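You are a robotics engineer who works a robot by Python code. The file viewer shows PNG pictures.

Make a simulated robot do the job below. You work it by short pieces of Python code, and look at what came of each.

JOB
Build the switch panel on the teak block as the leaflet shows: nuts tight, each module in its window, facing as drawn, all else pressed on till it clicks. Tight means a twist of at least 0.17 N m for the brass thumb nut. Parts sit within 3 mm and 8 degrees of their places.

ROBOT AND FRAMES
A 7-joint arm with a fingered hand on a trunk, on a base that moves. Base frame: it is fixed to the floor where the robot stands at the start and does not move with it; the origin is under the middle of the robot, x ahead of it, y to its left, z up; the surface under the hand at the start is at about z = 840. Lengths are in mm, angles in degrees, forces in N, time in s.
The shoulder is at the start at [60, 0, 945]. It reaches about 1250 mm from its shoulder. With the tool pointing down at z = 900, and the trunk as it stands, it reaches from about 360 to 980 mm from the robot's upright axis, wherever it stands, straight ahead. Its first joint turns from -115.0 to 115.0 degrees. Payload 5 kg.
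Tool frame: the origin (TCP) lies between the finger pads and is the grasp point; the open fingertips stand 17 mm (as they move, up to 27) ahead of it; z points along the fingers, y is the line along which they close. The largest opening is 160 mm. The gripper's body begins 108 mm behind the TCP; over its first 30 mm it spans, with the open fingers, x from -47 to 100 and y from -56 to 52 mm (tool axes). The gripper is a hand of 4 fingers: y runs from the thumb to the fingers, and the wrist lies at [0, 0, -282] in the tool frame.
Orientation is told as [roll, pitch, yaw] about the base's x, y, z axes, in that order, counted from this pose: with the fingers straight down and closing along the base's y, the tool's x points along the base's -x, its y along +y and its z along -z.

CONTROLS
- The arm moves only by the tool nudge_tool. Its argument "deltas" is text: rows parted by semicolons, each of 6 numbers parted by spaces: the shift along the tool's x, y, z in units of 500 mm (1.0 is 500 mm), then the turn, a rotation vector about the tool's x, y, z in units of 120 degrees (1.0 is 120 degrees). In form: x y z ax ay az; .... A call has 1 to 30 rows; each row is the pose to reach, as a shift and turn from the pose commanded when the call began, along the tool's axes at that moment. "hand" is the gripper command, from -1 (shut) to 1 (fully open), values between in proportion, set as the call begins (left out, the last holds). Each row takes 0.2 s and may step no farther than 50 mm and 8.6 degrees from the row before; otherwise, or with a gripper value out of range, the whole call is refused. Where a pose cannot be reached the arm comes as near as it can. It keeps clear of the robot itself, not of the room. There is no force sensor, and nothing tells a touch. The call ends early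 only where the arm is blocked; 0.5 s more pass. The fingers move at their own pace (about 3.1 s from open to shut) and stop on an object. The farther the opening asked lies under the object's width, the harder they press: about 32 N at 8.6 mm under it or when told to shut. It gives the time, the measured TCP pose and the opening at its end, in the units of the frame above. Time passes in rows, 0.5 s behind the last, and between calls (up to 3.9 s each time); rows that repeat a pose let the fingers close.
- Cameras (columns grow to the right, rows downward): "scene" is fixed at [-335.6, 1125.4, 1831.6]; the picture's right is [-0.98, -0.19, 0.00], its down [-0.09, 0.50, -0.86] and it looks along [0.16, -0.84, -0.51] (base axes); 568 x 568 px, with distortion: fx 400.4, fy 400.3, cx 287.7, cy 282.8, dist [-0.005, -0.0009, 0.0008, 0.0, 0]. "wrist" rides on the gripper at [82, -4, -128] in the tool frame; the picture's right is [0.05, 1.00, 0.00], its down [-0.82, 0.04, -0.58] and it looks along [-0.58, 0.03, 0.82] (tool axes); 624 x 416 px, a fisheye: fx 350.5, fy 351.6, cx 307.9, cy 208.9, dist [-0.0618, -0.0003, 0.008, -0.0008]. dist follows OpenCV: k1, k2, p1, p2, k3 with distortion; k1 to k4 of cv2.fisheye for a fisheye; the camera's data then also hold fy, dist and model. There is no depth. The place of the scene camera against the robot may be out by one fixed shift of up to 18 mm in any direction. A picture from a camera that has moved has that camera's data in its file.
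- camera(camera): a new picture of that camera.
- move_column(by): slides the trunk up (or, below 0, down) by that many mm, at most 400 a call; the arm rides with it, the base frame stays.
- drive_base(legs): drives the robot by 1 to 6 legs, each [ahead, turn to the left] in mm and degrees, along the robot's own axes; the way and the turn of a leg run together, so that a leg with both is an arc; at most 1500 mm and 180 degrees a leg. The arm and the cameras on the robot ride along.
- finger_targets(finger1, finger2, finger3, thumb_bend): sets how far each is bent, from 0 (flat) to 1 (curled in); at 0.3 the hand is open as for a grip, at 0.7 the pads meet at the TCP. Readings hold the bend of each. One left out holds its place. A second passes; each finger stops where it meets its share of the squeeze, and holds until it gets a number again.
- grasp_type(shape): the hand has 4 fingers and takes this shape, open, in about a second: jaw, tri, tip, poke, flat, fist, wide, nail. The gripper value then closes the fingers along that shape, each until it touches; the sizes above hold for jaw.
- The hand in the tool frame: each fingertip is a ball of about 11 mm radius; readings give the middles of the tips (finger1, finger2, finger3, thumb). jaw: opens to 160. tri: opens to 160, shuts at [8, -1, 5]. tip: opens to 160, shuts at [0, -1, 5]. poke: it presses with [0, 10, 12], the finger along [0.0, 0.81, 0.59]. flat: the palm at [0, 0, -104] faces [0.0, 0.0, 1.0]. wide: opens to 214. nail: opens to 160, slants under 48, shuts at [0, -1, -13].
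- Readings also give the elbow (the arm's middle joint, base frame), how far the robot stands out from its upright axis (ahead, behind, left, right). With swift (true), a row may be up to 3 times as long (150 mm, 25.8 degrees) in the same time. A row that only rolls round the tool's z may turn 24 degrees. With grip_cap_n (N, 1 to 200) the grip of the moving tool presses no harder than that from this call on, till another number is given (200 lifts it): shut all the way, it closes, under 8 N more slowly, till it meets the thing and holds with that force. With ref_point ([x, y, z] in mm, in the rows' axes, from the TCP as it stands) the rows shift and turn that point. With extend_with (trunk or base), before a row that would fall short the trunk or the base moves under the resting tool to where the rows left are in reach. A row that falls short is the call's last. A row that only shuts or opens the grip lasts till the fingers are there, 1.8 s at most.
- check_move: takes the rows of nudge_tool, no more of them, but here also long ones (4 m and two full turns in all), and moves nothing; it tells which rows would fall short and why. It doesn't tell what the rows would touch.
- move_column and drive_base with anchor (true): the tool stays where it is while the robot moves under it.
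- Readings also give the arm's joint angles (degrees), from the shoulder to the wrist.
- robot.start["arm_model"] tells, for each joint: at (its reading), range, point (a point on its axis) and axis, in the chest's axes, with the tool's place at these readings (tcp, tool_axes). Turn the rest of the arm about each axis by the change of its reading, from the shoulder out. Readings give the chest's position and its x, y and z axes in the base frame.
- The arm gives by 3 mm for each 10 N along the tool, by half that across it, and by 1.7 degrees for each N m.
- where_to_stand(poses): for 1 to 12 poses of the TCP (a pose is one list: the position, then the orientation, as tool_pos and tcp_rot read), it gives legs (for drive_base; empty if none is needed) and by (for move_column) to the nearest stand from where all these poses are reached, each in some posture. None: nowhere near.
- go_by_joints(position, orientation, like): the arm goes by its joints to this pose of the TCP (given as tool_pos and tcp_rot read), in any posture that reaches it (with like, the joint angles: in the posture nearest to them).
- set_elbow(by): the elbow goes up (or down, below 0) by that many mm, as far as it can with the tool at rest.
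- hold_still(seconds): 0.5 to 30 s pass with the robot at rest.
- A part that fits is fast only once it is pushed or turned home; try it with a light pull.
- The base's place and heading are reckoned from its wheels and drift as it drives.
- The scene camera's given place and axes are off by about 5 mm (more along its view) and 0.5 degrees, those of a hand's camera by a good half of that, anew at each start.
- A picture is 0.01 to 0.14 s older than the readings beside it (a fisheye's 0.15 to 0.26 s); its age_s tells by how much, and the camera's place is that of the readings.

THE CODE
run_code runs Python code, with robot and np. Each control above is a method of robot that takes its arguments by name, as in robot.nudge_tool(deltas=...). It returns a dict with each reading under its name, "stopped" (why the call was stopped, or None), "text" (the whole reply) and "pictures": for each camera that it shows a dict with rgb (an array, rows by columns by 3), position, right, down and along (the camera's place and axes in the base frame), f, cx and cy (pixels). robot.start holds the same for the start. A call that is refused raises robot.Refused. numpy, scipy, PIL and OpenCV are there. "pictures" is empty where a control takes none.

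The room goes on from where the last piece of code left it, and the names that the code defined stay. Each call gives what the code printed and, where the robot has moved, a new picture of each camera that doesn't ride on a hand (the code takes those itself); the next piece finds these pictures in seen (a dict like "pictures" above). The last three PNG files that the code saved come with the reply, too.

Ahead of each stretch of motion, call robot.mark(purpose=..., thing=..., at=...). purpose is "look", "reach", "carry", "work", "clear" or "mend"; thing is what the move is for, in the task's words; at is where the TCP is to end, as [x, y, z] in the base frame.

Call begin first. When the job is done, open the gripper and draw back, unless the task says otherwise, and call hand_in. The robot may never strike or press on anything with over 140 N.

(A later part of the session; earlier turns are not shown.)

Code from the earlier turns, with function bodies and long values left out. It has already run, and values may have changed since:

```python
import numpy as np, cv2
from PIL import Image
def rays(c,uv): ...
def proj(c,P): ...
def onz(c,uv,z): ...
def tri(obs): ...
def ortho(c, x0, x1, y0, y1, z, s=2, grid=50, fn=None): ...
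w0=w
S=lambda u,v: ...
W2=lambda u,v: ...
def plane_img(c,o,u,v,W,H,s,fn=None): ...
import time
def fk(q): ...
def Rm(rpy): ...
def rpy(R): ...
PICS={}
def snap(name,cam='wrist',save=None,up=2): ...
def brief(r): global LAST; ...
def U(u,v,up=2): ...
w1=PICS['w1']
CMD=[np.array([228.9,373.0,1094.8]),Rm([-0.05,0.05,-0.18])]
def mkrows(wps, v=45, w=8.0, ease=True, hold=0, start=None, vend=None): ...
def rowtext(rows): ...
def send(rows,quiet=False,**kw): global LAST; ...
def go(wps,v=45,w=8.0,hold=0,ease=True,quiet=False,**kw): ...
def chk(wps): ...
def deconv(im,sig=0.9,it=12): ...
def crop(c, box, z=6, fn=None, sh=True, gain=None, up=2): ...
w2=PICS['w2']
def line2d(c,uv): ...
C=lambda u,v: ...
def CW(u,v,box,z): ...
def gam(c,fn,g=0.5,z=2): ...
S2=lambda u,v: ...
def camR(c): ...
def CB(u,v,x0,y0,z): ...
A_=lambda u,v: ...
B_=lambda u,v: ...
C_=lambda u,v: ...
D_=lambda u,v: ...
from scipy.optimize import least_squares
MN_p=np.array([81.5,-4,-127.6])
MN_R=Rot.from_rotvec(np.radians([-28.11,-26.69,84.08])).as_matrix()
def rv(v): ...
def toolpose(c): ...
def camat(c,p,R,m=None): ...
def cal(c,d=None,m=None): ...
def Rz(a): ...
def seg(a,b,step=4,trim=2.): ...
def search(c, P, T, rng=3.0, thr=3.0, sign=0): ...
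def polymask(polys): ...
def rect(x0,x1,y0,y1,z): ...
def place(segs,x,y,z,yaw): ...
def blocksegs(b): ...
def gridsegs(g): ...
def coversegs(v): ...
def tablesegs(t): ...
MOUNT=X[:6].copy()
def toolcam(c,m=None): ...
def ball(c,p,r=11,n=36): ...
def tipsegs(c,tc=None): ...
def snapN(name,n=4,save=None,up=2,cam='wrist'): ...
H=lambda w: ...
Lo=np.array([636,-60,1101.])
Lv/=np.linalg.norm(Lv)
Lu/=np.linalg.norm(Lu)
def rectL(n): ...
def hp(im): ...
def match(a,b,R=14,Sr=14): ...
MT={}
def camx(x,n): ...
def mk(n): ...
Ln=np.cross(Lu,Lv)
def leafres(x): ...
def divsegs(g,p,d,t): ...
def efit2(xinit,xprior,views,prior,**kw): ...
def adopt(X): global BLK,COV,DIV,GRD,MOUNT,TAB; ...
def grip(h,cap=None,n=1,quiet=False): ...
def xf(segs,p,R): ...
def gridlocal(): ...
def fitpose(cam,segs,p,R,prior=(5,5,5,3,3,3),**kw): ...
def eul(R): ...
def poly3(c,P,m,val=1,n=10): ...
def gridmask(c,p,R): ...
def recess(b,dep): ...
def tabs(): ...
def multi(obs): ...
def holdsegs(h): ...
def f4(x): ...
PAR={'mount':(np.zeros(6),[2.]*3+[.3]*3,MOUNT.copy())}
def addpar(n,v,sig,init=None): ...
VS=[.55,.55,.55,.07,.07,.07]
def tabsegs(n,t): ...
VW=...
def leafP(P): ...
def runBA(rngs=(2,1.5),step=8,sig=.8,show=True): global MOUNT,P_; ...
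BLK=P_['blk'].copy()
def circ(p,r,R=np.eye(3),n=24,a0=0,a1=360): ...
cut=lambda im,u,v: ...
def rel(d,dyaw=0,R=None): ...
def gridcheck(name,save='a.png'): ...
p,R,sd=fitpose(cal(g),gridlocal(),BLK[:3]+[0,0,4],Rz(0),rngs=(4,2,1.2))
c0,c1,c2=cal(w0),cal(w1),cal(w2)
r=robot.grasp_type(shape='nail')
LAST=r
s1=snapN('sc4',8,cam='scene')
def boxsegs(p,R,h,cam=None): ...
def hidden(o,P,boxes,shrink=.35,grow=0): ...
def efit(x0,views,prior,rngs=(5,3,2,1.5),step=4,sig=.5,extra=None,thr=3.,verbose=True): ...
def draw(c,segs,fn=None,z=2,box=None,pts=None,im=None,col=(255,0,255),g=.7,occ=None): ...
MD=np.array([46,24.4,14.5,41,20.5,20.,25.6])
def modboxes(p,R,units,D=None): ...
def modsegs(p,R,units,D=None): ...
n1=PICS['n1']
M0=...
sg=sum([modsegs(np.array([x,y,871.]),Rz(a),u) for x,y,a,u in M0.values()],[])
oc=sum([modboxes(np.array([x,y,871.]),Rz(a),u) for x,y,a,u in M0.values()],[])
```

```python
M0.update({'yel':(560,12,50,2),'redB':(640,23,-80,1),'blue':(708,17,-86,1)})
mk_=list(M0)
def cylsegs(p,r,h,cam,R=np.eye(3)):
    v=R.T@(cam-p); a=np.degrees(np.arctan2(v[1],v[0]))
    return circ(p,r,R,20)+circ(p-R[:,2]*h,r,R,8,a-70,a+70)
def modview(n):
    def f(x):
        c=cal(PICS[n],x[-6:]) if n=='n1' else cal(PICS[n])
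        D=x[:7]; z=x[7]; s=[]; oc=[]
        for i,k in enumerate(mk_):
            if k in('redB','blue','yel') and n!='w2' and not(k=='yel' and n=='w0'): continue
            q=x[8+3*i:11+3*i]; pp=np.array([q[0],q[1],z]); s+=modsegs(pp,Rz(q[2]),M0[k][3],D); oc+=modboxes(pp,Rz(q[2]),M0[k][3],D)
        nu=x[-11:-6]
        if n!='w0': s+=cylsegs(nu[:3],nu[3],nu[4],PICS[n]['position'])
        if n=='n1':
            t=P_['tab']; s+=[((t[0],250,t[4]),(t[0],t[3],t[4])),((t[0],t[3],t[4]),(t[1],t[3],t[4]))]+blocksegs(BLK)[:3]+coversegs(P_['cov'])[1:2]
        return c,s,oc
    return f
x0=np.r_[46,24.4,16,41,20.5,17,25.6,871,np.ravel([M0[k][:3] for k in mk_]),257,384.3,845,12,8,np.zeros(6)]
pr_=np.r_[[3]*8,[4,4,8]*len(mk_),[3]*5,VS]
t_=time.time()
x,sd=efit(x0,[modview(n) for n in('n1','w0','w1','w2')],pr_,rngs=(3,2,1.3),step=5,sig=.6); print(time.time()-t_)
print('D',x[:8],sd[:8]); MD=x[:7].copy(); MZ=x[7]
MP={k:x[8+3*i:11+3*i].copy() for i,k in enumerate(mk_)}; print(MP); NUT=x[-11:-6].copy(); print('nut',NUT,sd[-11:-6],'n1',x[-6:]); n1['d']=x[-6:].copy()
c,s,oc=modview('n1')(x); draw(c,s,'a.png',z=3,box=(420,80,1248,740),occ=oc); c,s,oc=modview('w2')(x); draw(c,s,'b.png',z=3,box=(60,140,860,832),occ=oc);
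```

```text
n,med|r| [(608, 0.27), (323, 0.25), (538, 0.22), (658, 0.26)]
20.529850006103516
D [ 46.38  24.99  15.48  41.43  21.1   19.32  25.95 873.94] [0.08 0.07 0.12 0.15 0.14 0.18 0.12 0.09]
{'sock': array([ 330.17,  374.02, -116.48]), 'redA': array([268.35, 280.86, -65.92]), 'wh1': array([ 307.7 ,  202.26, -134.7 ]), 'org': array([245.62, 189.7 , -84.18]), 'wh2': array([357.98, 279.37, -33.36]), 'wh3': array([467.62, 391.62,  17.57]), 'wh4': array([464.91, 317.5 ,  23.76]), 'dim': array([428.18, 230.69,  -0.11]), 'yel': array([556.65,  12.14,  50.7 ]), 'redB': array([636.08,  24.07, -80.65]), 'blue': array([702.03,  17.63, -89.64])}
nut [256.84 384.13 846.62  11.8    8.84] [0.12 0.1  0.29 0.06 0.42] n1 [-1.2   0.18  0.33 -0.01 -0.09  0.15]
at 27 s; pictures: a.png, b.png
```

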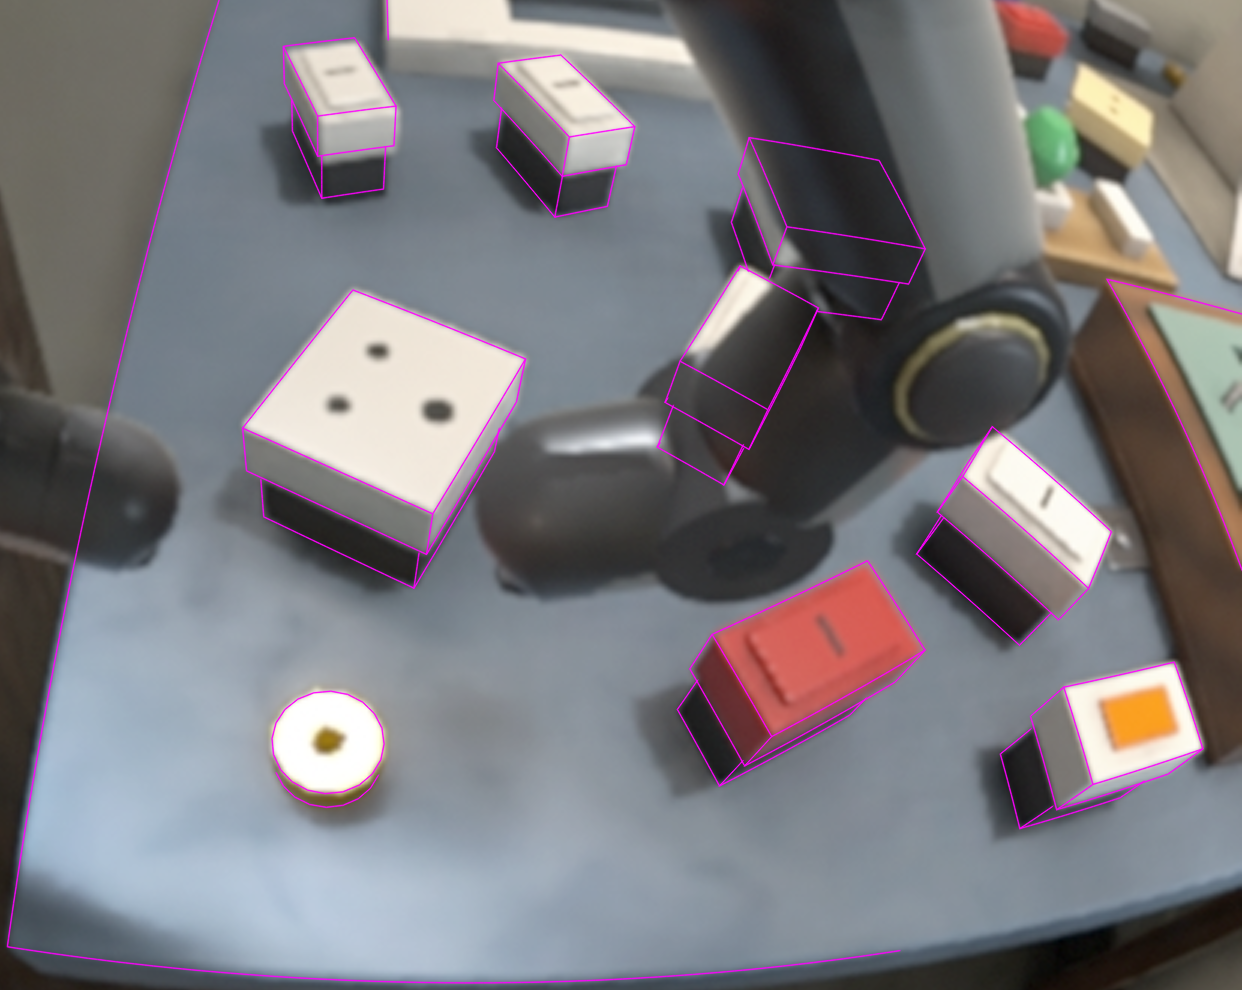

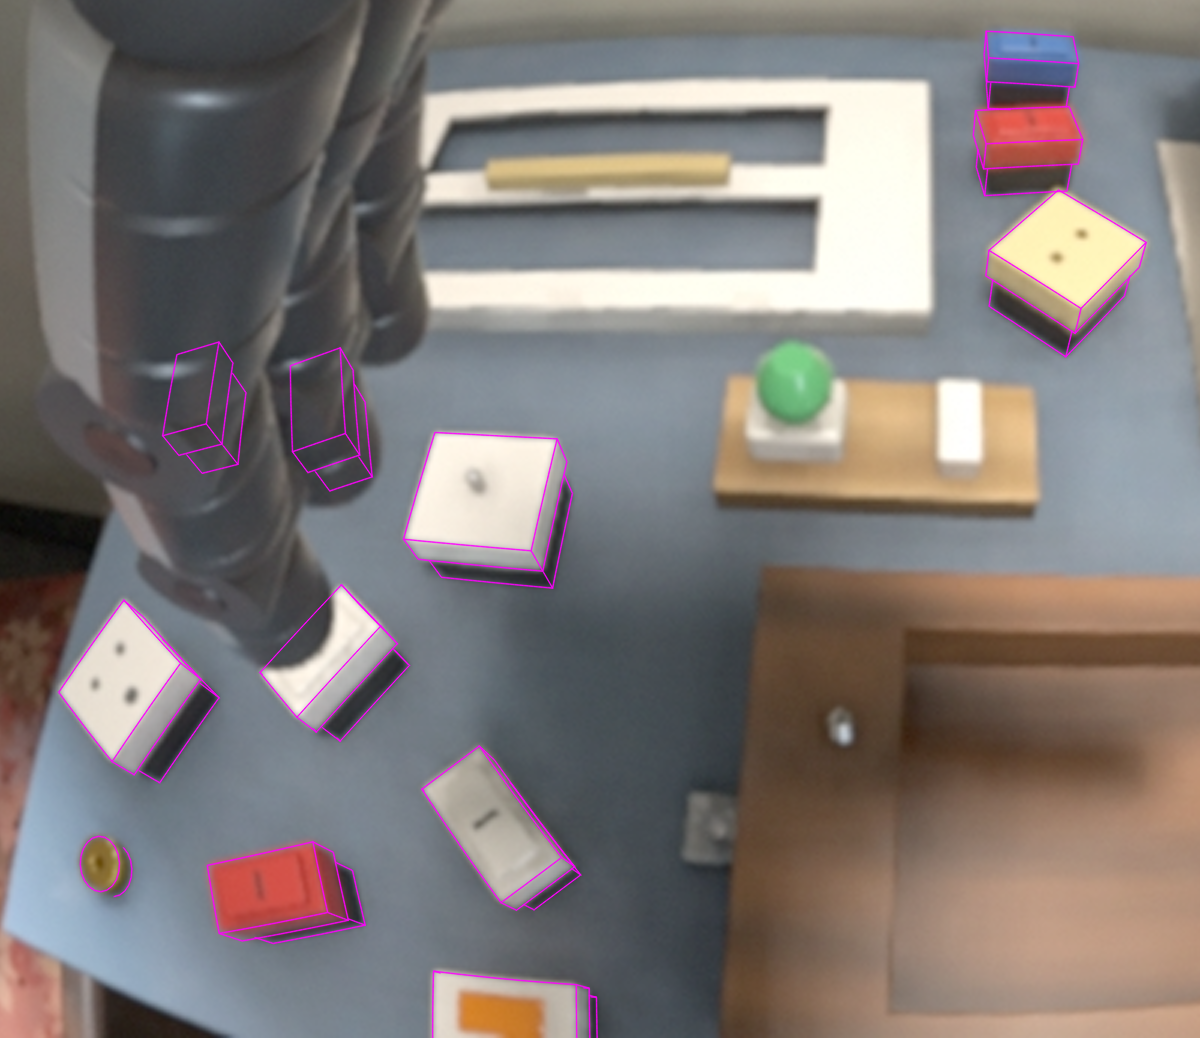

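```python
r=robot.grasp_type(shape='tip'); LAST=r; print(r['fingertips'])
Rn=Rm([0,0,0])
rows=mkrows([([257.5,385,895],Rn)],v=4,ease=False)+mkrows([([257.5,385,872],Rn)],v=6,ease=False,start=(np.array([257.5,385,895.]),Rn))
send(rows,hand=H(38)); print(LAST['fingertips'],LAST['bend'])
snapN('n2',4,save='a.png')
s1=snapN('sc4',8,cam='scene'); crop(s1,(85,330,195,450),9,'b.png',up=1,gain=1.3);
```

```text
[[29.7, 125.0, -14.6], [0.1, 86.8, 6.4], [-29.9, 124.1, -13.8], [0.2, -91.4, 5.0]]
t 31.1 pos [257.9, 385.3, 870.0] rot [-0.1, 0.0, 0.0] err [ 0.4  0.3 -2. ] [-0.1  0.   0. ] w 37.8 stop None
[[29.7, 125.0, -14.6], [0.0, 29.7, 7.3], [-30.1, 125.4, -15.0], [0.0, -31.6, 4.0]] [0.02, 0.61, 0.01, 0.6]
at 31 s; pictures: scene, a.png, b.png
```

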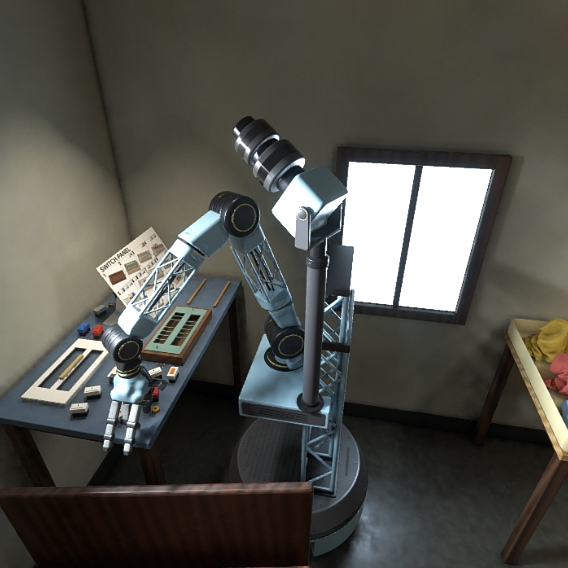

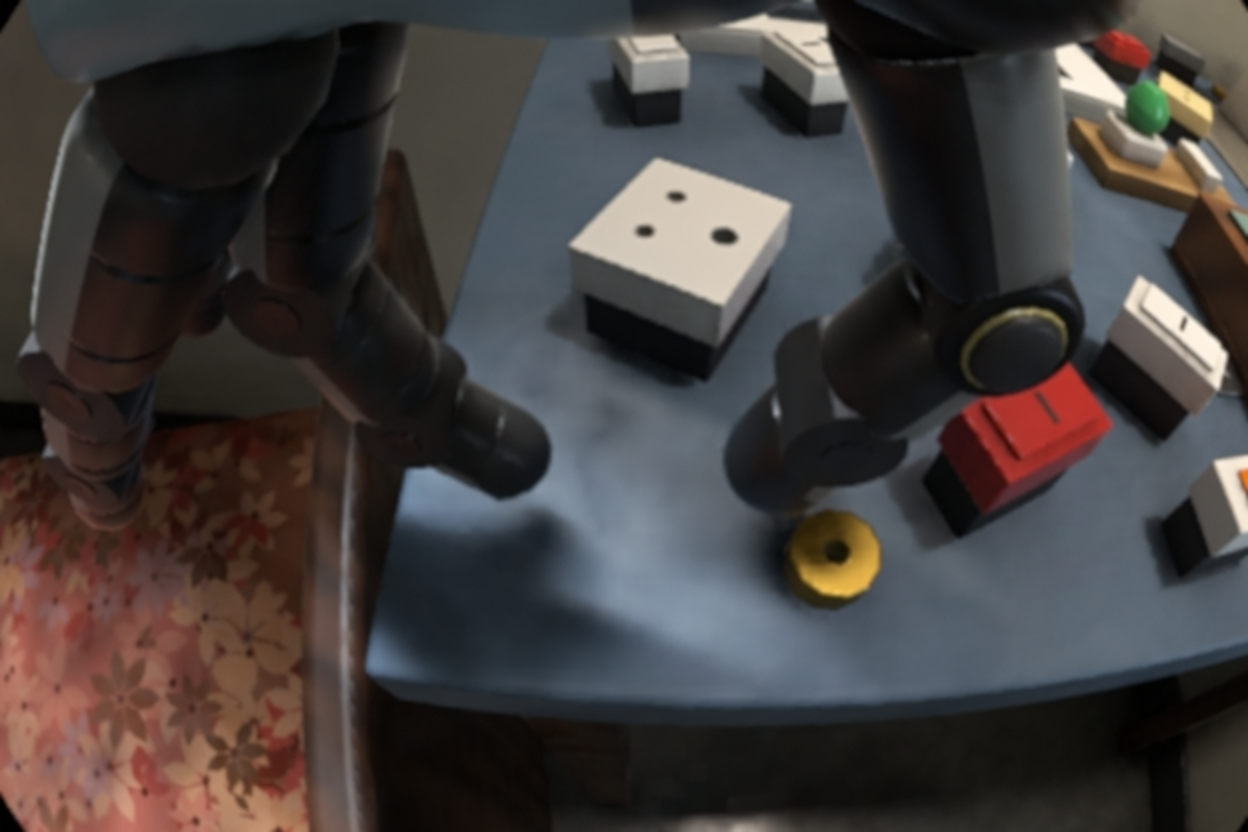

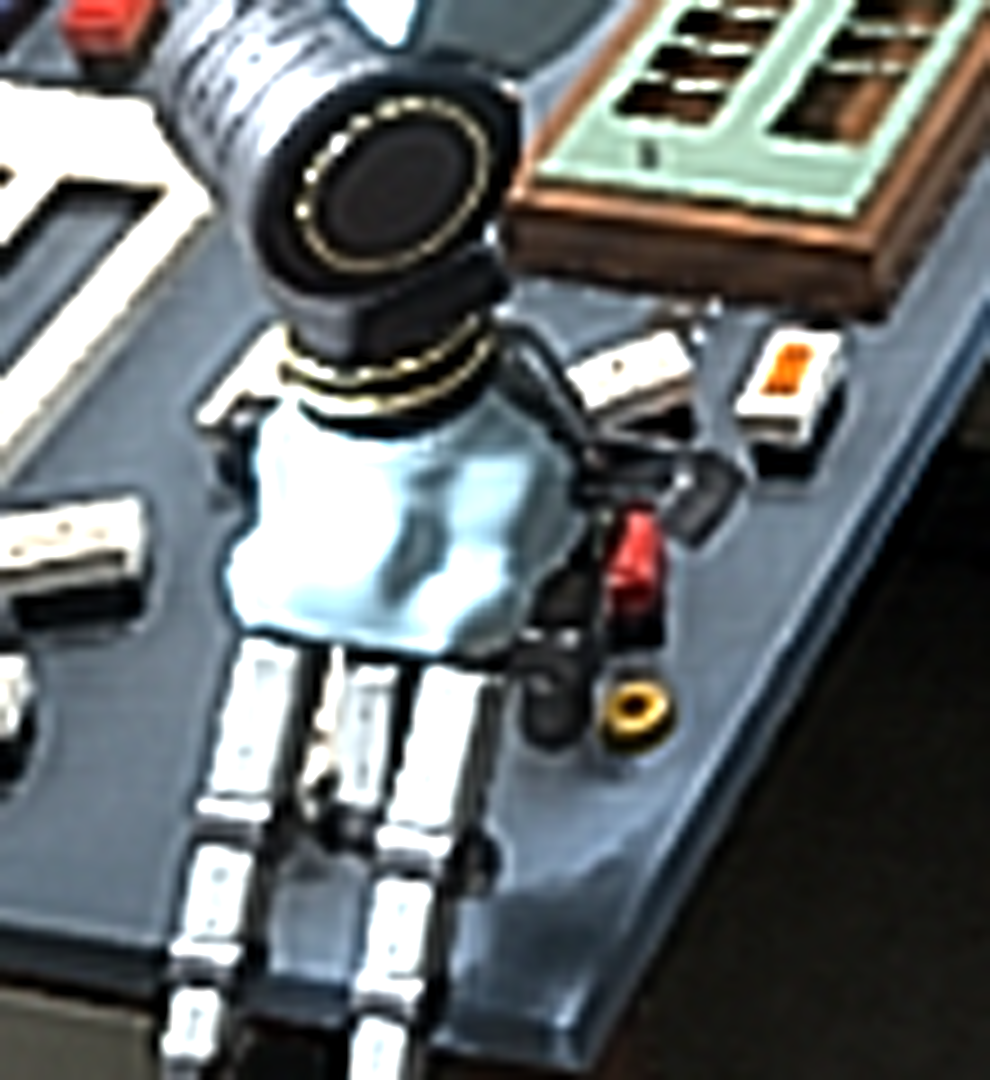

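```python
n2=PICS['n2']
TIPMASK=polymask([[(0,0),(415,0),(385,260),(475,360),(560,420),(555,490),(500,505),(340,430),(290,370),(170,380),(150,540),(10,540),(20,100)],[(0,0),(1248,0),(1075,50),(1095,340),(1060,400),(940,430),(905,490),(800,520),(720,500),(715,420),(770,320),(895,255),(815,40),(420,50)]])
n2['mask']=TIPMASK
def mp(k): return np.array([MP[k][0],MP[k][1],MZ]),Rz(MP[k][2])
def scene_mods(keys):
    s=[];oc=[]
    for k in keys: s+=modsegs(*mp(k),M0[k][3]); oc+=modboxes(*mp(k),M0[k][3])
    return s,oc
s,oc=scene_mods(['sock','redA','wh1','org','wh3','wh4']); t=P_['tab']; s+=[((t[0],250,t[4]),(t[0],t[3],t[4])),((t[0],t[3],t[4]),(t[1],t[3],t[4]))]
x,sd=efit(np.zeros(6),[lambda x:(cal(n2,x),s,oc)],[.8]*3+[.09]*3,rngs=(4,2,1.3)); n2['d']=x; print(x,n2['tp'][0]+x[:3]-CMD[0])
c=cal(n2); q=onz(c,U(837,551),846.6)[0]; print(q)
x,sd=efit(np.r_[q,11.8,8],[lambda x:(c,cylsegs(x[:3],x[3],x[4],c['position']))],[5,5,.5,1,2],rngs=(4,2,1.3),step=2); print(x)
NUT=x.copy()
draw(c,s+cylsegs(x[:3],x[3],x[4],c['position']),'a.png',z=3,box=(420,20,1248,740),occ=oc)
for i in range(2):
    cc=robot.camera(camera='wrist')['pictures']['wrist']; print(np.abs(cc['rgb'].astype(float)-n2['rgb'])[100:180,170:250].mean())
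```

```text
n,med|r| [(508, 0.31)]
[-0.54 -0.52  1.56 -0.1  -0.19  0.25] [-0.43 -0.41  0.01]
[243.77 333.83 846.6 ]
n,med|r| [(48, 0.32)]
[243.54 334.1  846.6   11.71   9.73]
6.535572916666666
0.69265625
at 31 s; pictures: a.png
```

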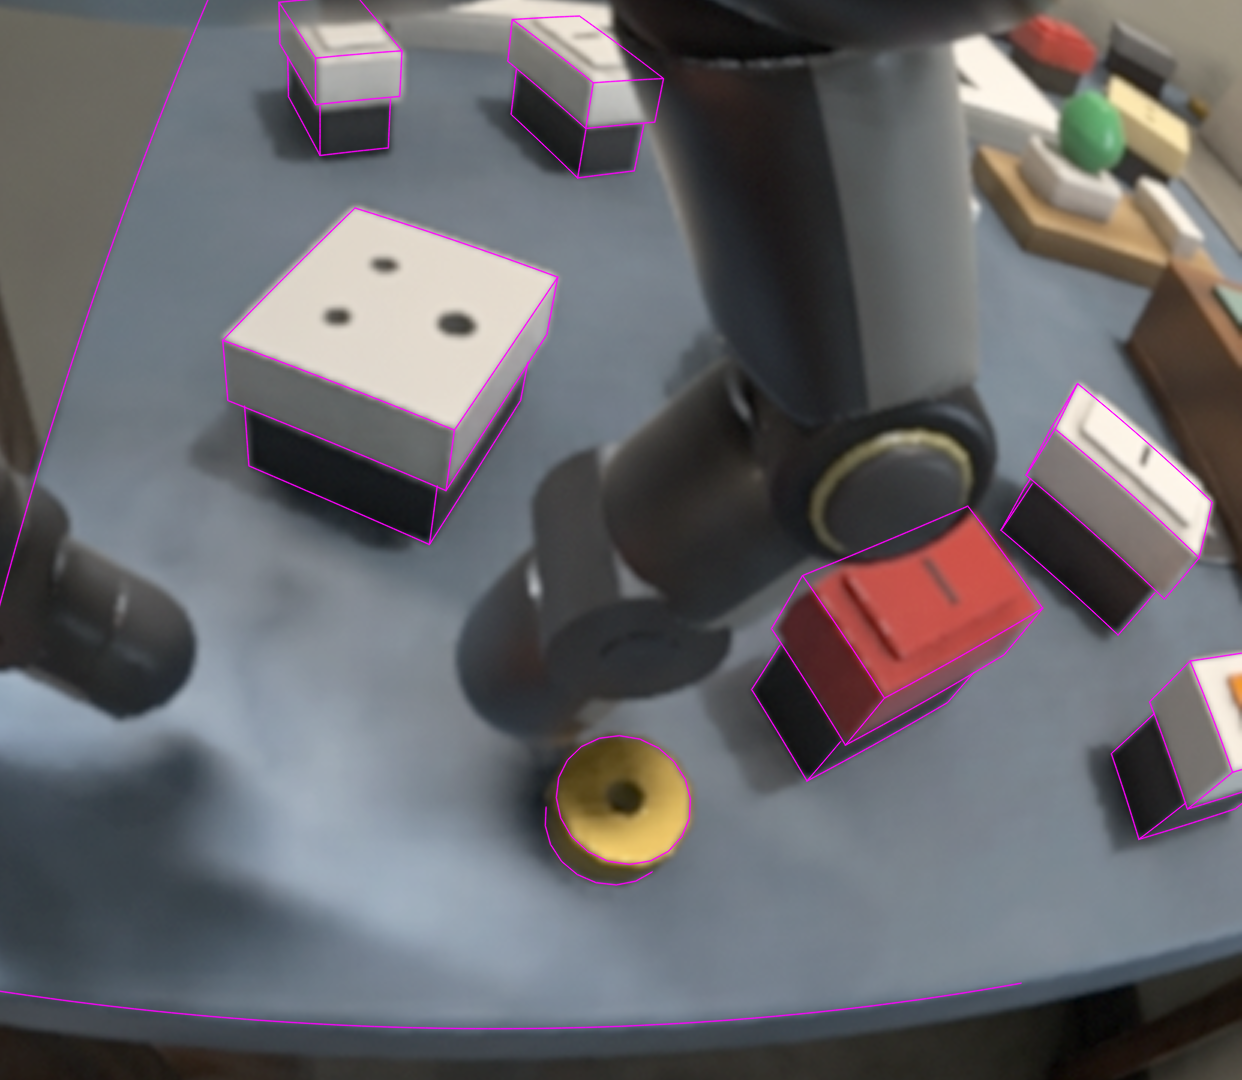

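```python
def _snapN(name,n=5,save=None,up=2,cam='wrist'):
    cs=[snap(name,cam) for i in range(n)]
    A=np.array([x['rgb'] for x in cs],np.float32); med=np.median(A,0); dv=np.abs(A-med).mean((1,2,3))
    keep=dv<=1.8*np.median(dv)+.1
    c=cs[-1]; c['rgb']=np.clip(A[keep].mean(0)+.5,0,255).astype(np.uint8)
    if not keep.all(): print('frames off',np.round(dv,1))
    if save:
        im=Image.fromarray(c['rgb'])
        if cam=='wrist': im=im.rotate(180)
        im.resize((im.width*up,im.height*up),Image.BICUBIC).save(save)
    return c
robot.mark(purpose='mend',thing='brass thumb nut (it lies in a new place)',at=[243,334,856])
Rn=Rm([0,0,85]); pn=NUT[:3]-Rn@[0,-1,0]; pn[2]=0
chk([(pn+[0,0,897],Rn),(pn+[0,0,857],Rn),([347,95,910],Rn)])
go([([256,380,896],[0,0,5]),(pn+[2,8,899],[0,0,70]),(pn+[0,0,890],Rn),(pn+[0,0,868],Rn)],v=16,w=8.3)
n3=snapN('n3',5,save='a.png'); print(LAST['joint angles'])
```

```text
every row is in reach
fingertips at the last pose, as now bent (base frame): [[219.0, 76.0, 924.0], [318.0, 97.0, 902.0], [225.0, 136.0, 924.0], [378.0, 92.0, 905.0]]
t 34.3 pos [243.3, 334.1, 867.9] rot [0.1, 0.0, 85.0] err [ 0.8 -0.1 -0.1] [0.  0.1 0. ] w 38.0 stop None
frames off [10.1  0.3  3.3  8.4  0.6]
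[-13.3, 10.4, 32.9, 124.0, -7.5, 47.6, -124.3]
at 34 s; pictures: scene, a.png
```

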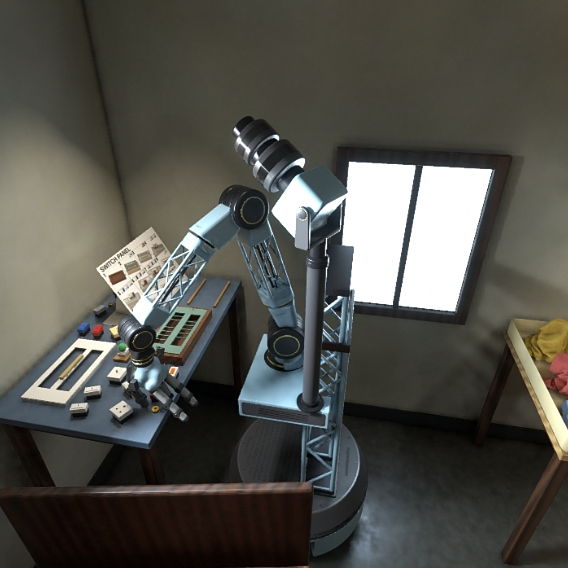

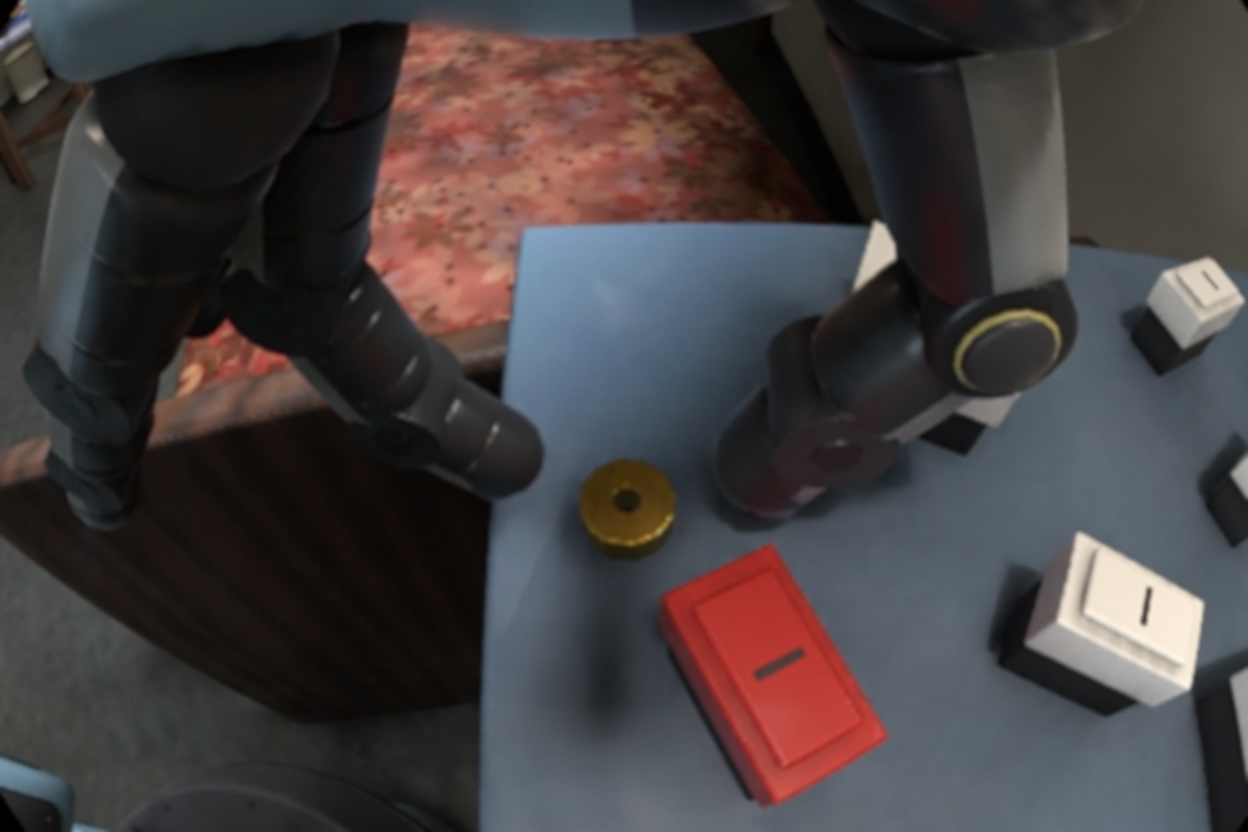

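```python
n3['mask']=TIPMASK
s,oc=scene_mods(['redA','wh2','wh3']); t=P_['tab']; s+=[((t[0],260,t[4]),(t[0],t[3],t[4])),((t[0],t[3],t[4]),(300,t[3],t[4]))]
x,sd=efit(np.zeros(6),[lambda x:(cal(n3,x),s,oc)],[.8]*3+[.09]*3,rngs=(4,2,1.3)); n3['d']=x; print(x,'vis-cmd',n3['tp'][0]+x[:3]-CMD[0])
c=cal(n3)
y,sd=efit(np.r_[NUT[:3],11.8,8],[lambda x:(c,cylsegs(x[:3],x[3],x[4],c['position']))],[5,5,.3,1,2],rngs=(4,2,1.3),step=2); print(y)
tp=n3['tp'][0]+x[:3]; print('nut in tool',CMD[1].T@(y[:3]-tp),LAST['fingertips'])
draw(c,s+cylsegs(y[:3],y[3],y[4],c['position']),'a.png',z=3,box=(420,200,1248,832),occ=oc);
```

```text
n,med|r| [(256, 0.33)]
[ 0.96 -0.18  1.3  -0.02 -0.33  0.19] vis-cmd [ 1.84 -0.04  1.55]
n,med|r| [(51, 0.29)]
[242.45 332.48 846.59  11.35   4.05]
nut in tool [ 1.82  1.79 22.96] [[29.6, 124.2, -15.4], [0.0, 29.7, 7.3], [-30.4, 123.1, -13.3], [0.0, -31.6, 4.0]]
at 34 s; pictures: a.png
```

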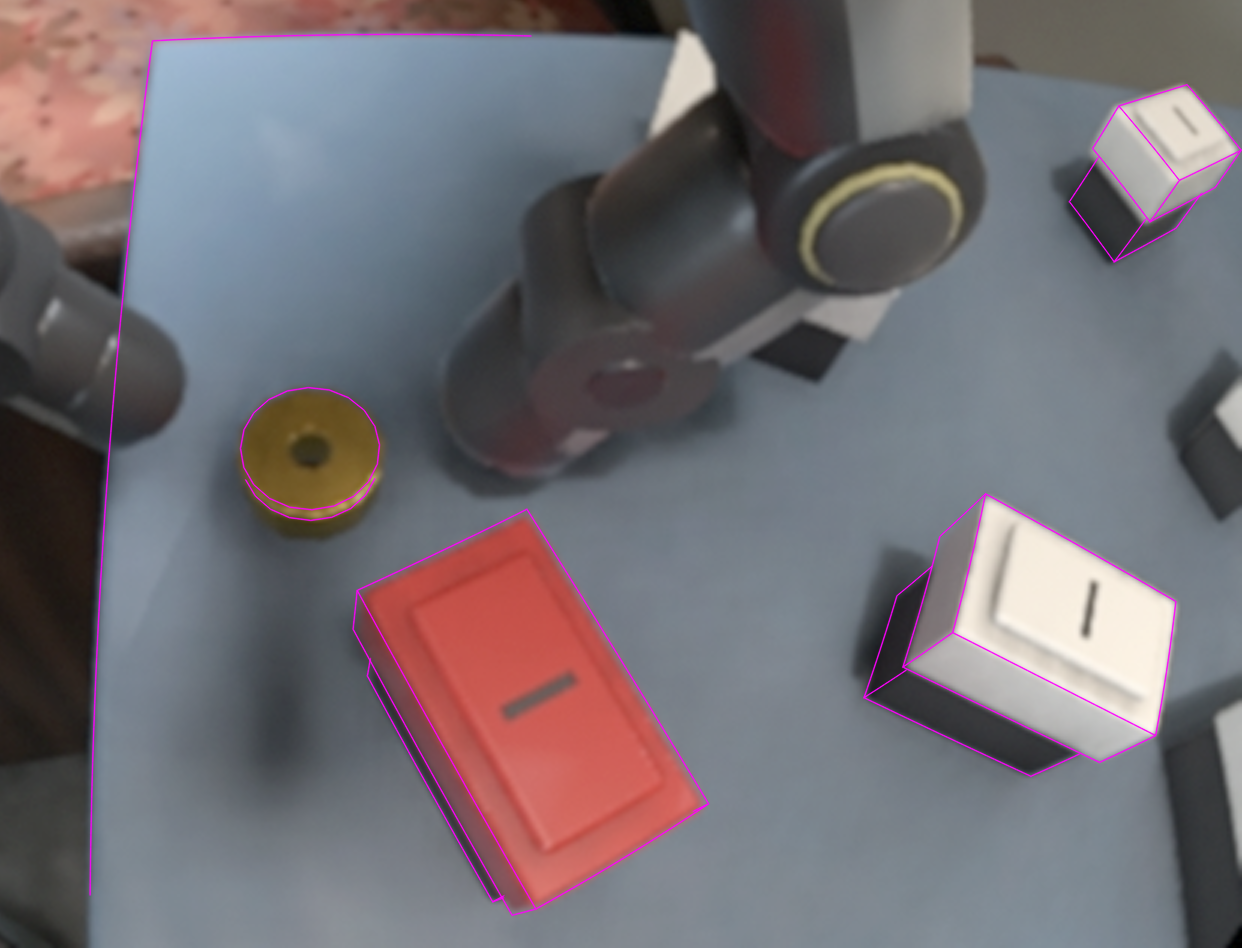

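```python
class TD(dict):
    def __getitem__(s,k): s.used.add(k); return dict.__getitem__(s,k)
INTR=np.zeros(6)
K0=dict(f=350.5,fy=351.6,cx=307.9,cy=208.9,dist=np.array([-0.0618,-0.0003,0.008,-0.0008]))
def camat(c,p,R,m=None,k=None):
    m=MOUNT if m is None else m; k=INTR if k is None else k
    Rc=R@rv(m[3:])@MN_R
    d=dict(c); d['position']=p+R@(MN_p+m[:3]); d['right'],d['down'],d['along']=Rc.T
    d['f']=K0['f']+k[0]+k[1]; d['fy']=K0['fy']+k[0]-k[1]; d['cx']=K0['cx']+k[2]; d['cy']=K0['cy']+k[3]; d['dist']=K0['dist']+[k[4]*.01,k[5]*.01,0,0]
    return d
def cal(c,d=None,m=None,k=None):
    if 'tp' not in c: c['tp']=toolpose(c)
    if 'f32' not in c: c['f32']=cv2.GaussianBlur(c['rgb'].astype(np.float32),(0,0),0.5)
    p,R=c['tp']
    if d is None: d=c.get('d',np.zeros(6))
    return camat(c,p+d[:3],rv(d[3:])@R,m,k)
def camP(P,n): return cal(PICS[n],P[n],P['mount'],P['intr'])
def leafP(P):
    d,a,b=P['leaf']; n=rv(Lu*a+Lv*b)@Ln; p0=Lo+Lu*200+Lv*150+Ln*d; o=[]
    for (A,B),m in MT.items():
        ca,cb=camP(P,A),camP(P,B); r=rays(ca,m[:,0]); Q=ca['position']+r*(((p0-ca['position'])@n)/(r@n))[:,None]
        o.append((proj(cb,Q)-m[:,1]).ravel())
    return np.concatenate(o)*1.5
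EXTRA=[leafP]
def runBA(rngs=(2,1.5,1.3),step=6,sig=.9,show=None,its=2):
    global MOUNT,INTR,P_
    keys=list(PAR); ix=dict(zip(keys,np.cumsum([0]+[len(PAR[k][0]) for k in keys]))); N=sum(len(PAR[k][0]) for k in keys)
    P=TD({k:PAR[k][2].copy() for k in keys}); P.used=set()
    x0=np.concatenate([PAR[k][0] for k in keys]); pr=np.concatenate([PAR[k][1] for k in keys])
    for rng in rngs:
        F=[]
        for n in VW:
            c=camP(P,n); o=VW[n](P); segs,oc=o if isinstance(o,tuple) else (o,None)
            A=np.array(segs,float); Ls=np.linalg.norm(A[:,1]-A[:,0],axis=1)
            ts=[seg(a,b,step,min(1.5,.25*l)) for (a,b),l in zip(segs,Ls)]
            ii=np.concatenate([np.full(len(t),i) for i,t in enumerate(ts)]); t=np.concatenate(ts)[:,None]
            Q=A[ii,0]*(1-t)+A[ii,1]*t; e,nn,ok=search(c,Q,(A[ii,1]-A[ii,0])/Ls[ii,None],rng,2.5)
            if oc: ok&=~hidden(c['position'],Q,oc)
            def f(P,n=n,ii=ii[ok],t=t[ok],e=e[ok],nn=nn[ok]):
                o=VW[n](P); A=np.array(o[0] if isinstance(o,tuple) else o,float)
                return ((proj(camP(P,n),A[ii,0]*(1-t)+A[ii,1]*t)-e)*nn).sum(1)
            F.append(f)
        F+=EXTRA
        for it in range(its):
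            x=np.concatenate([dict.__getitem__(P,k) for k in keys]); Hh=np.diag(1/pr**2); g=(x-x0)/pr**2; st=[]
            for f in F:
                P.used=set(); r=f(P); us=list(P.used); J=[];id_=[]
                for k in us:
                    v=dict.__getitem__(P,k)
                    for j in range(len(v)):
                        v[j]+=1e-3; J.append((f(P)-r)/1e-3); v[j]-=1e-3; id_.append(ix[k]+j)
                J=np.array(J).T; w=1/(1+(r/max(.4,rng/4))**2)/sig**2
                Hh[np.ix_(id_,id_)]+=J.T@(J*w[:,None]); g[id_]+=J.T@(w*r); st.append(round(float(np.median(np.abs(r))),2) if len(r) else 0)
            dx=-np.linalg.solve(Hh,g)
            for k in keys: dict.__getitem__(P,k)[:]+=dx[ix[k]:ix[k]+len(PAR[k][0])]
    sd=np.sqrt(np.diag(np.linalg.inv(Hh))); print(dict(zip(list(VW)+['x']*9,st)))
    P_=dict(P)
    for k in keys:
        PAR[k]=(PAR[k][0],PAR[k][1],P_[k].copy())
        if k in PICS: PICS[k]['d']=P_[k].copy()
        if show is None or k in show: print(k,P_[k],'+-',sd[ix[k]:ix[k]+len(P_[k])] if k not in PICS else '')
    MOUNT=P_['mount'].copy(); INTR=P_['intr'].copy()
addpar('intr',np.zeros(6),[.01]*6)
addpar('md',np.r_[MD,MZ],3)
for k in MP: addpar('m_'+k,MP[k],5)
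for n in ('n1','n2','n3','g5','g6','g7'): addpar(n,np.zeros(6),VS,PICS[n]['d'])
addpar('nutA0',[256.8,384.1],3); addpar('nutA1',[243,333],3); addpar('nutD',[848.5,11.8,10],[3,1,2]); addpar('gridB',[0,0,3.5,0],3)
def PM(P,keys):
    s=[];oc=[]; D=P['md']
    for k in keys:
        q=P['m_'+k]; pp=np.array([q[0],q[1],D[7]]); s+=modsegs(pp,Rz(q[2]),M0[k][3],D); oc+=modboxes(pp,Rz(q[2]),M0[k][3],D)
    return s,oc
def PN(P,k,n): D=P['nutD']; return cylsegs(np.r_[P[k],D[0]],D[1],D[2],PICS[n]['position'])
def withm(f,keys,nut=None,n=None):
    def g(P):
        s,oc=PM(P,keys); return f(P)+s+(PN(P,nut,n) if nut else []),oc
    return g
VW0=dict(VW)
def gridB(P):
    g=P['grid0'].copy(); g[:4]=P['blk'][:4]+P['gridB']; return gridsegs(g)+divsegs(g,*P['div'])
tcor=lambda P,y0,x1:[((P['tab'][0],y0,P['tab'][4]),(P['tab'][0],P['tab'][3],P['tab'][4])),((P['tab'][0],P['tab'][3],P['tab'][4]),(x1,P['tab'][3],P['tab'][4]))]
VW['w0']=withm(VW0['w0'],['sock','wh1','wh2','wh3','wh4','dim','yel'])
VW['w1']=withm(VW0['w1'],['sock','wh1','wh2','wh3','wh4','dim','org','redA'],'nutA0','w1')
VW['w2']=withm(VW0['w2'],['sock','wh1','wh2','dim','org','redA','yel','redB','blue'],'nutA0','w2')
VW['n1']=withm(lambda P:tcor(P,250,700)+blocksegs(P['blk'])[:3]+coversegs(P['cov'])[1:2],['sock','wh1','wh3','wh4','org','redA'],'nutA0','n1')
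VW['n2']=withm(lambda P:tcor(P,250,600),['sock','wh1','wh3','wh4','org','redA'],'nutA1','n2')
VW['n3']=withm(lambda P:tcor(P,260,300),['redA','wh2','wh3'],'nutA1','n3')
VW['g4']=withm(VW0['g4'],['yel'])
for n in('g5','g6'): PICS[n]['mask']=PICS['g4']['mask']; VW[n]=withm(VW0['g4'],['yel'])
VW['g7']=withm(lambda P:blocksegs(P['blk'])[:4]+holdsegs(P['hold'])+tabsegs('g4',P['tab'])+gridB(P),['yel'])
t_=time.time(); runBA(rngs=(2.5,1.5)); print(time.time()-t_)
```

```text
{'w0': 0.18, 'w1': 0.19, 'w2': 0.22, 'g1': 0.22, 'g2': 0.16, 'g4': 0.16, 'n1': 0.28, 'n2': 0.33, 'n3': 0.33, 'g5': 0.1, 'g6': 0.12, 'g7': 0.14, 'x': 0.23}
mount [ 2.32 -0.24 -0.09 -0.16 -0.27 -0.18] +- [0.24 0.26 0.84 0.03 0.03 0.03]
w0 [-0.9  -0.09  0.01  0.02 -0.05  0.07] +- 
w1 [ 0.5   0.15 -0.77  0.01  0.04  0.08] +- 
w2 [-0.41  0.31 -0.57  0.02  0.06 -0.14] +- 
g1 [ 0.36 -0.75  0.69 -0.05  0.01 -0.06] +- 
g2 [-0.06  0.4   0.32  0.07  0.02  0.  ] +- 
L1 [ 0.6   1.34 -0.06  0.13  0.01 -0.05] +- 
L2 [-0.34 -0.89 -0.17 -0.09  0.    0.07] +- 
g4 [ 0.33 -1.32 -0.07 -0.04 -0.03 -0.08] +- 
blk [322.13 -31.74 878.03   0.04 162.39 311.08 122.38 217.14] +- [0.24 0.25 0.88 0.04 0.23 0.35 0.23 0.41]
grid0 [ 319.2  -371.95  853.86    0.09  137.02  286.33   12.82   55.44  100.73] +- [0.28 0.51 0.93 0.06 0.3  0.62 0.05 0.14 0.26]
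cov [608.04 222.6  855.27   0.75 160.75 306.02  11.98  57.02 102.94] +- [ 0.98  0.3   1.24  0.1   0.74  0.43 10.    0.23  0.26]
tab [ 207.02  757.99 -514.38  448.81  836.27] +- [0.23 0.8  0.75 0.4  0.96]
div [25.66  3.44  3.  ] +- [0.06 0.07 2.  ]
leaf [-3.35  0.94 -1.53] +- [0.7  0.11 0.11]
hold [472.48  88.34 851.65   0.11  52.64 120.54] +- [0.49 0.29 0.99 0.17 0.23 0.4 ]
dep [31.64] +- [0.31]
intr [-0. -0.  0.  0. -0. -0.] +- [0.01 0.01 0.01 0.01 0.01 0.01]
md [ 46.23  24.79  15.57  41.28  21.05  19.34  26.15 873.45] +- [0.11 0.09 0.13 0.18 0.16 0.18 0.18 0.89]
m_sock [ 330.19  373.82 -116.54] +- [0.29 0.33 0.21]
m_redA [268.35 280.81 -66.14] +- [0.24 0.28 0.21]
m_wh1 [ 307.68  202.03 -134.85] +- [0.27 0.28 0.4 ]
m_org [245.63 189.55 -84.22] +- [0.25 0.3  0.34]
m_wh2 [357.94 279.19 -33.55] +- [0.3  0.28 0.3 ]
m_wh3 [466.66 391.05  17.7 ] +- [0.51 0.37 0.32]
m_wh4 [465.02 317.35  23.78] +- [0.42 0.32 0.44]
m_dim [428.28 230.55  -0.01] +- [0.34 0.29 0.39]
m_yel [556.82  12.02  51.13] +- [0.46 0.31 0.4 ]
m_redB [636.47  23.83 -80.85] +- [0.71 0.45 1.42]
m_blue [702.58  17.41 -90.01] +- [0.89 0.47 1.59]
n1 [-1.02  0.29 -0.22  0.   -0.04  0.06] +- 
n2 [-0.25 -0.43  1.02 -0.03 -0.08  0.11] +- 
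n3 [ 0.89  0.07  1.04 -0.03 -0.06  0.05] +- 
g5 [-0.12  0.39 -0.67  0.   -0.01  0.04] +- 
g6 [-0.28 -0.04  0.29 -0.01 -0.04 -0.03] +- 
g7 [-0.15  0.48 -0.76  0.    0.02 -0.04] +- 
nutA0 [256.71 383.97] +- [0.28 0.34]
nutA1 [243.3  333.73] +- [0.26 0.33]
nutD [846.56  11.76   9.35] +- [0.94 0.07 0.43]
gridB [-0.12 -0.39  3.56 -0.03] +- [0.09 0.34 0.35 0.06]
6.398141622543335
at 34 s; pictures: none, as the robot has not moved
```

```python
import copy
PARsave=copy.deepcopy(PAR)
addpar('intr',np.zeros(6),[1.5,.6,2,2,.4,.2])
runBA(rngs=(1.5,1.3),show=['mount','intr','blk','md','nutD','nutA1','tab','n1','n2','n3','grid0','gridB'])
c=cal(n3); tp=n3['tp'][0]+n3['d'][:3]; print('nut in tool',CMD[1].T@(np.r_[P_['nutA1'],P_['nutD'][0]]-tp))
s,oc=VW['n3'](P_); draw(c,s,'a.png',z=4,box=(480,400,1248,832),occ=oc)
s,oc=VW['n2'](P_); draw(cal(n2),s,'b.png',z=4,box=(520,140,1248,640),occ=oc);
```

```text
{'w0': 0.17, 'w1': 0.18, 'w2': 0.21, 'g1': 0.22, 'g2': 0.16, 'g4': 0.16, 'n1': 0.25, 'n2': 0.32, 'n3': 0.31, 'g5': 0.11, 'g6': 0.12, 'g7': 0.14, 'x': 0.24}
mount [ 2.28 -0.19 -0.43 -0.2  -0.38 -0.21] +- [0.37 0.26 0.87 0.09 0.07 0.06]
blk [322.19 -31.85 878.4    0.03 162.46 311.21 122.47 217.16] +- [0.24 0.25 0.9  0.04 0.23 0.35 0.23 0.42]
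grid0 [ 319.14 -372.3   854.01    0.1   137.1   286.43   12.83   55.47  100.76] +- [0.28 0.53 0.95 0.06 0.31 0.66 0.05 0.14 0.27]
tab [ 207.13  757.7  -514.23  448.79  836.85] +- [0.24 0.82 0.77 0.41 0.97]
intr [ 0.27 -0.08  0.3   0.59 -0.16  0.  ] +- [0.49 0.12 0.53 0.36 0.16 0.12]
md [ 46.3   24.83  15.54  41.32  21.07  19.33  26.16 873.76] +- [0.11 0.09 0.13 0.17 0.16 0.18 0.18 0.9 ]
n1 [-1.03  0.29 -0.25  0.   -0.04  0.08] +- 
n2 [-0.19 -0.41  0.96 -0.03 -0.08  0.11] +- 
n3 [ 0.96  0.11  1.09 -0.02 -0.06  0.06] +- 
nutA1 [243.51 334.13] +- [0.27 0.33]
nutD [847.03  11.75   9.42] +- [0.95 0.07 0.4 ]
gridB [-0.1  -0.46  3.52 -0.03] +- [0.09 0.35 0.36 0.06]
nut in tool [ 0.37  0.85 22.31]
at 34 s; pictures: a.png, b.png
```

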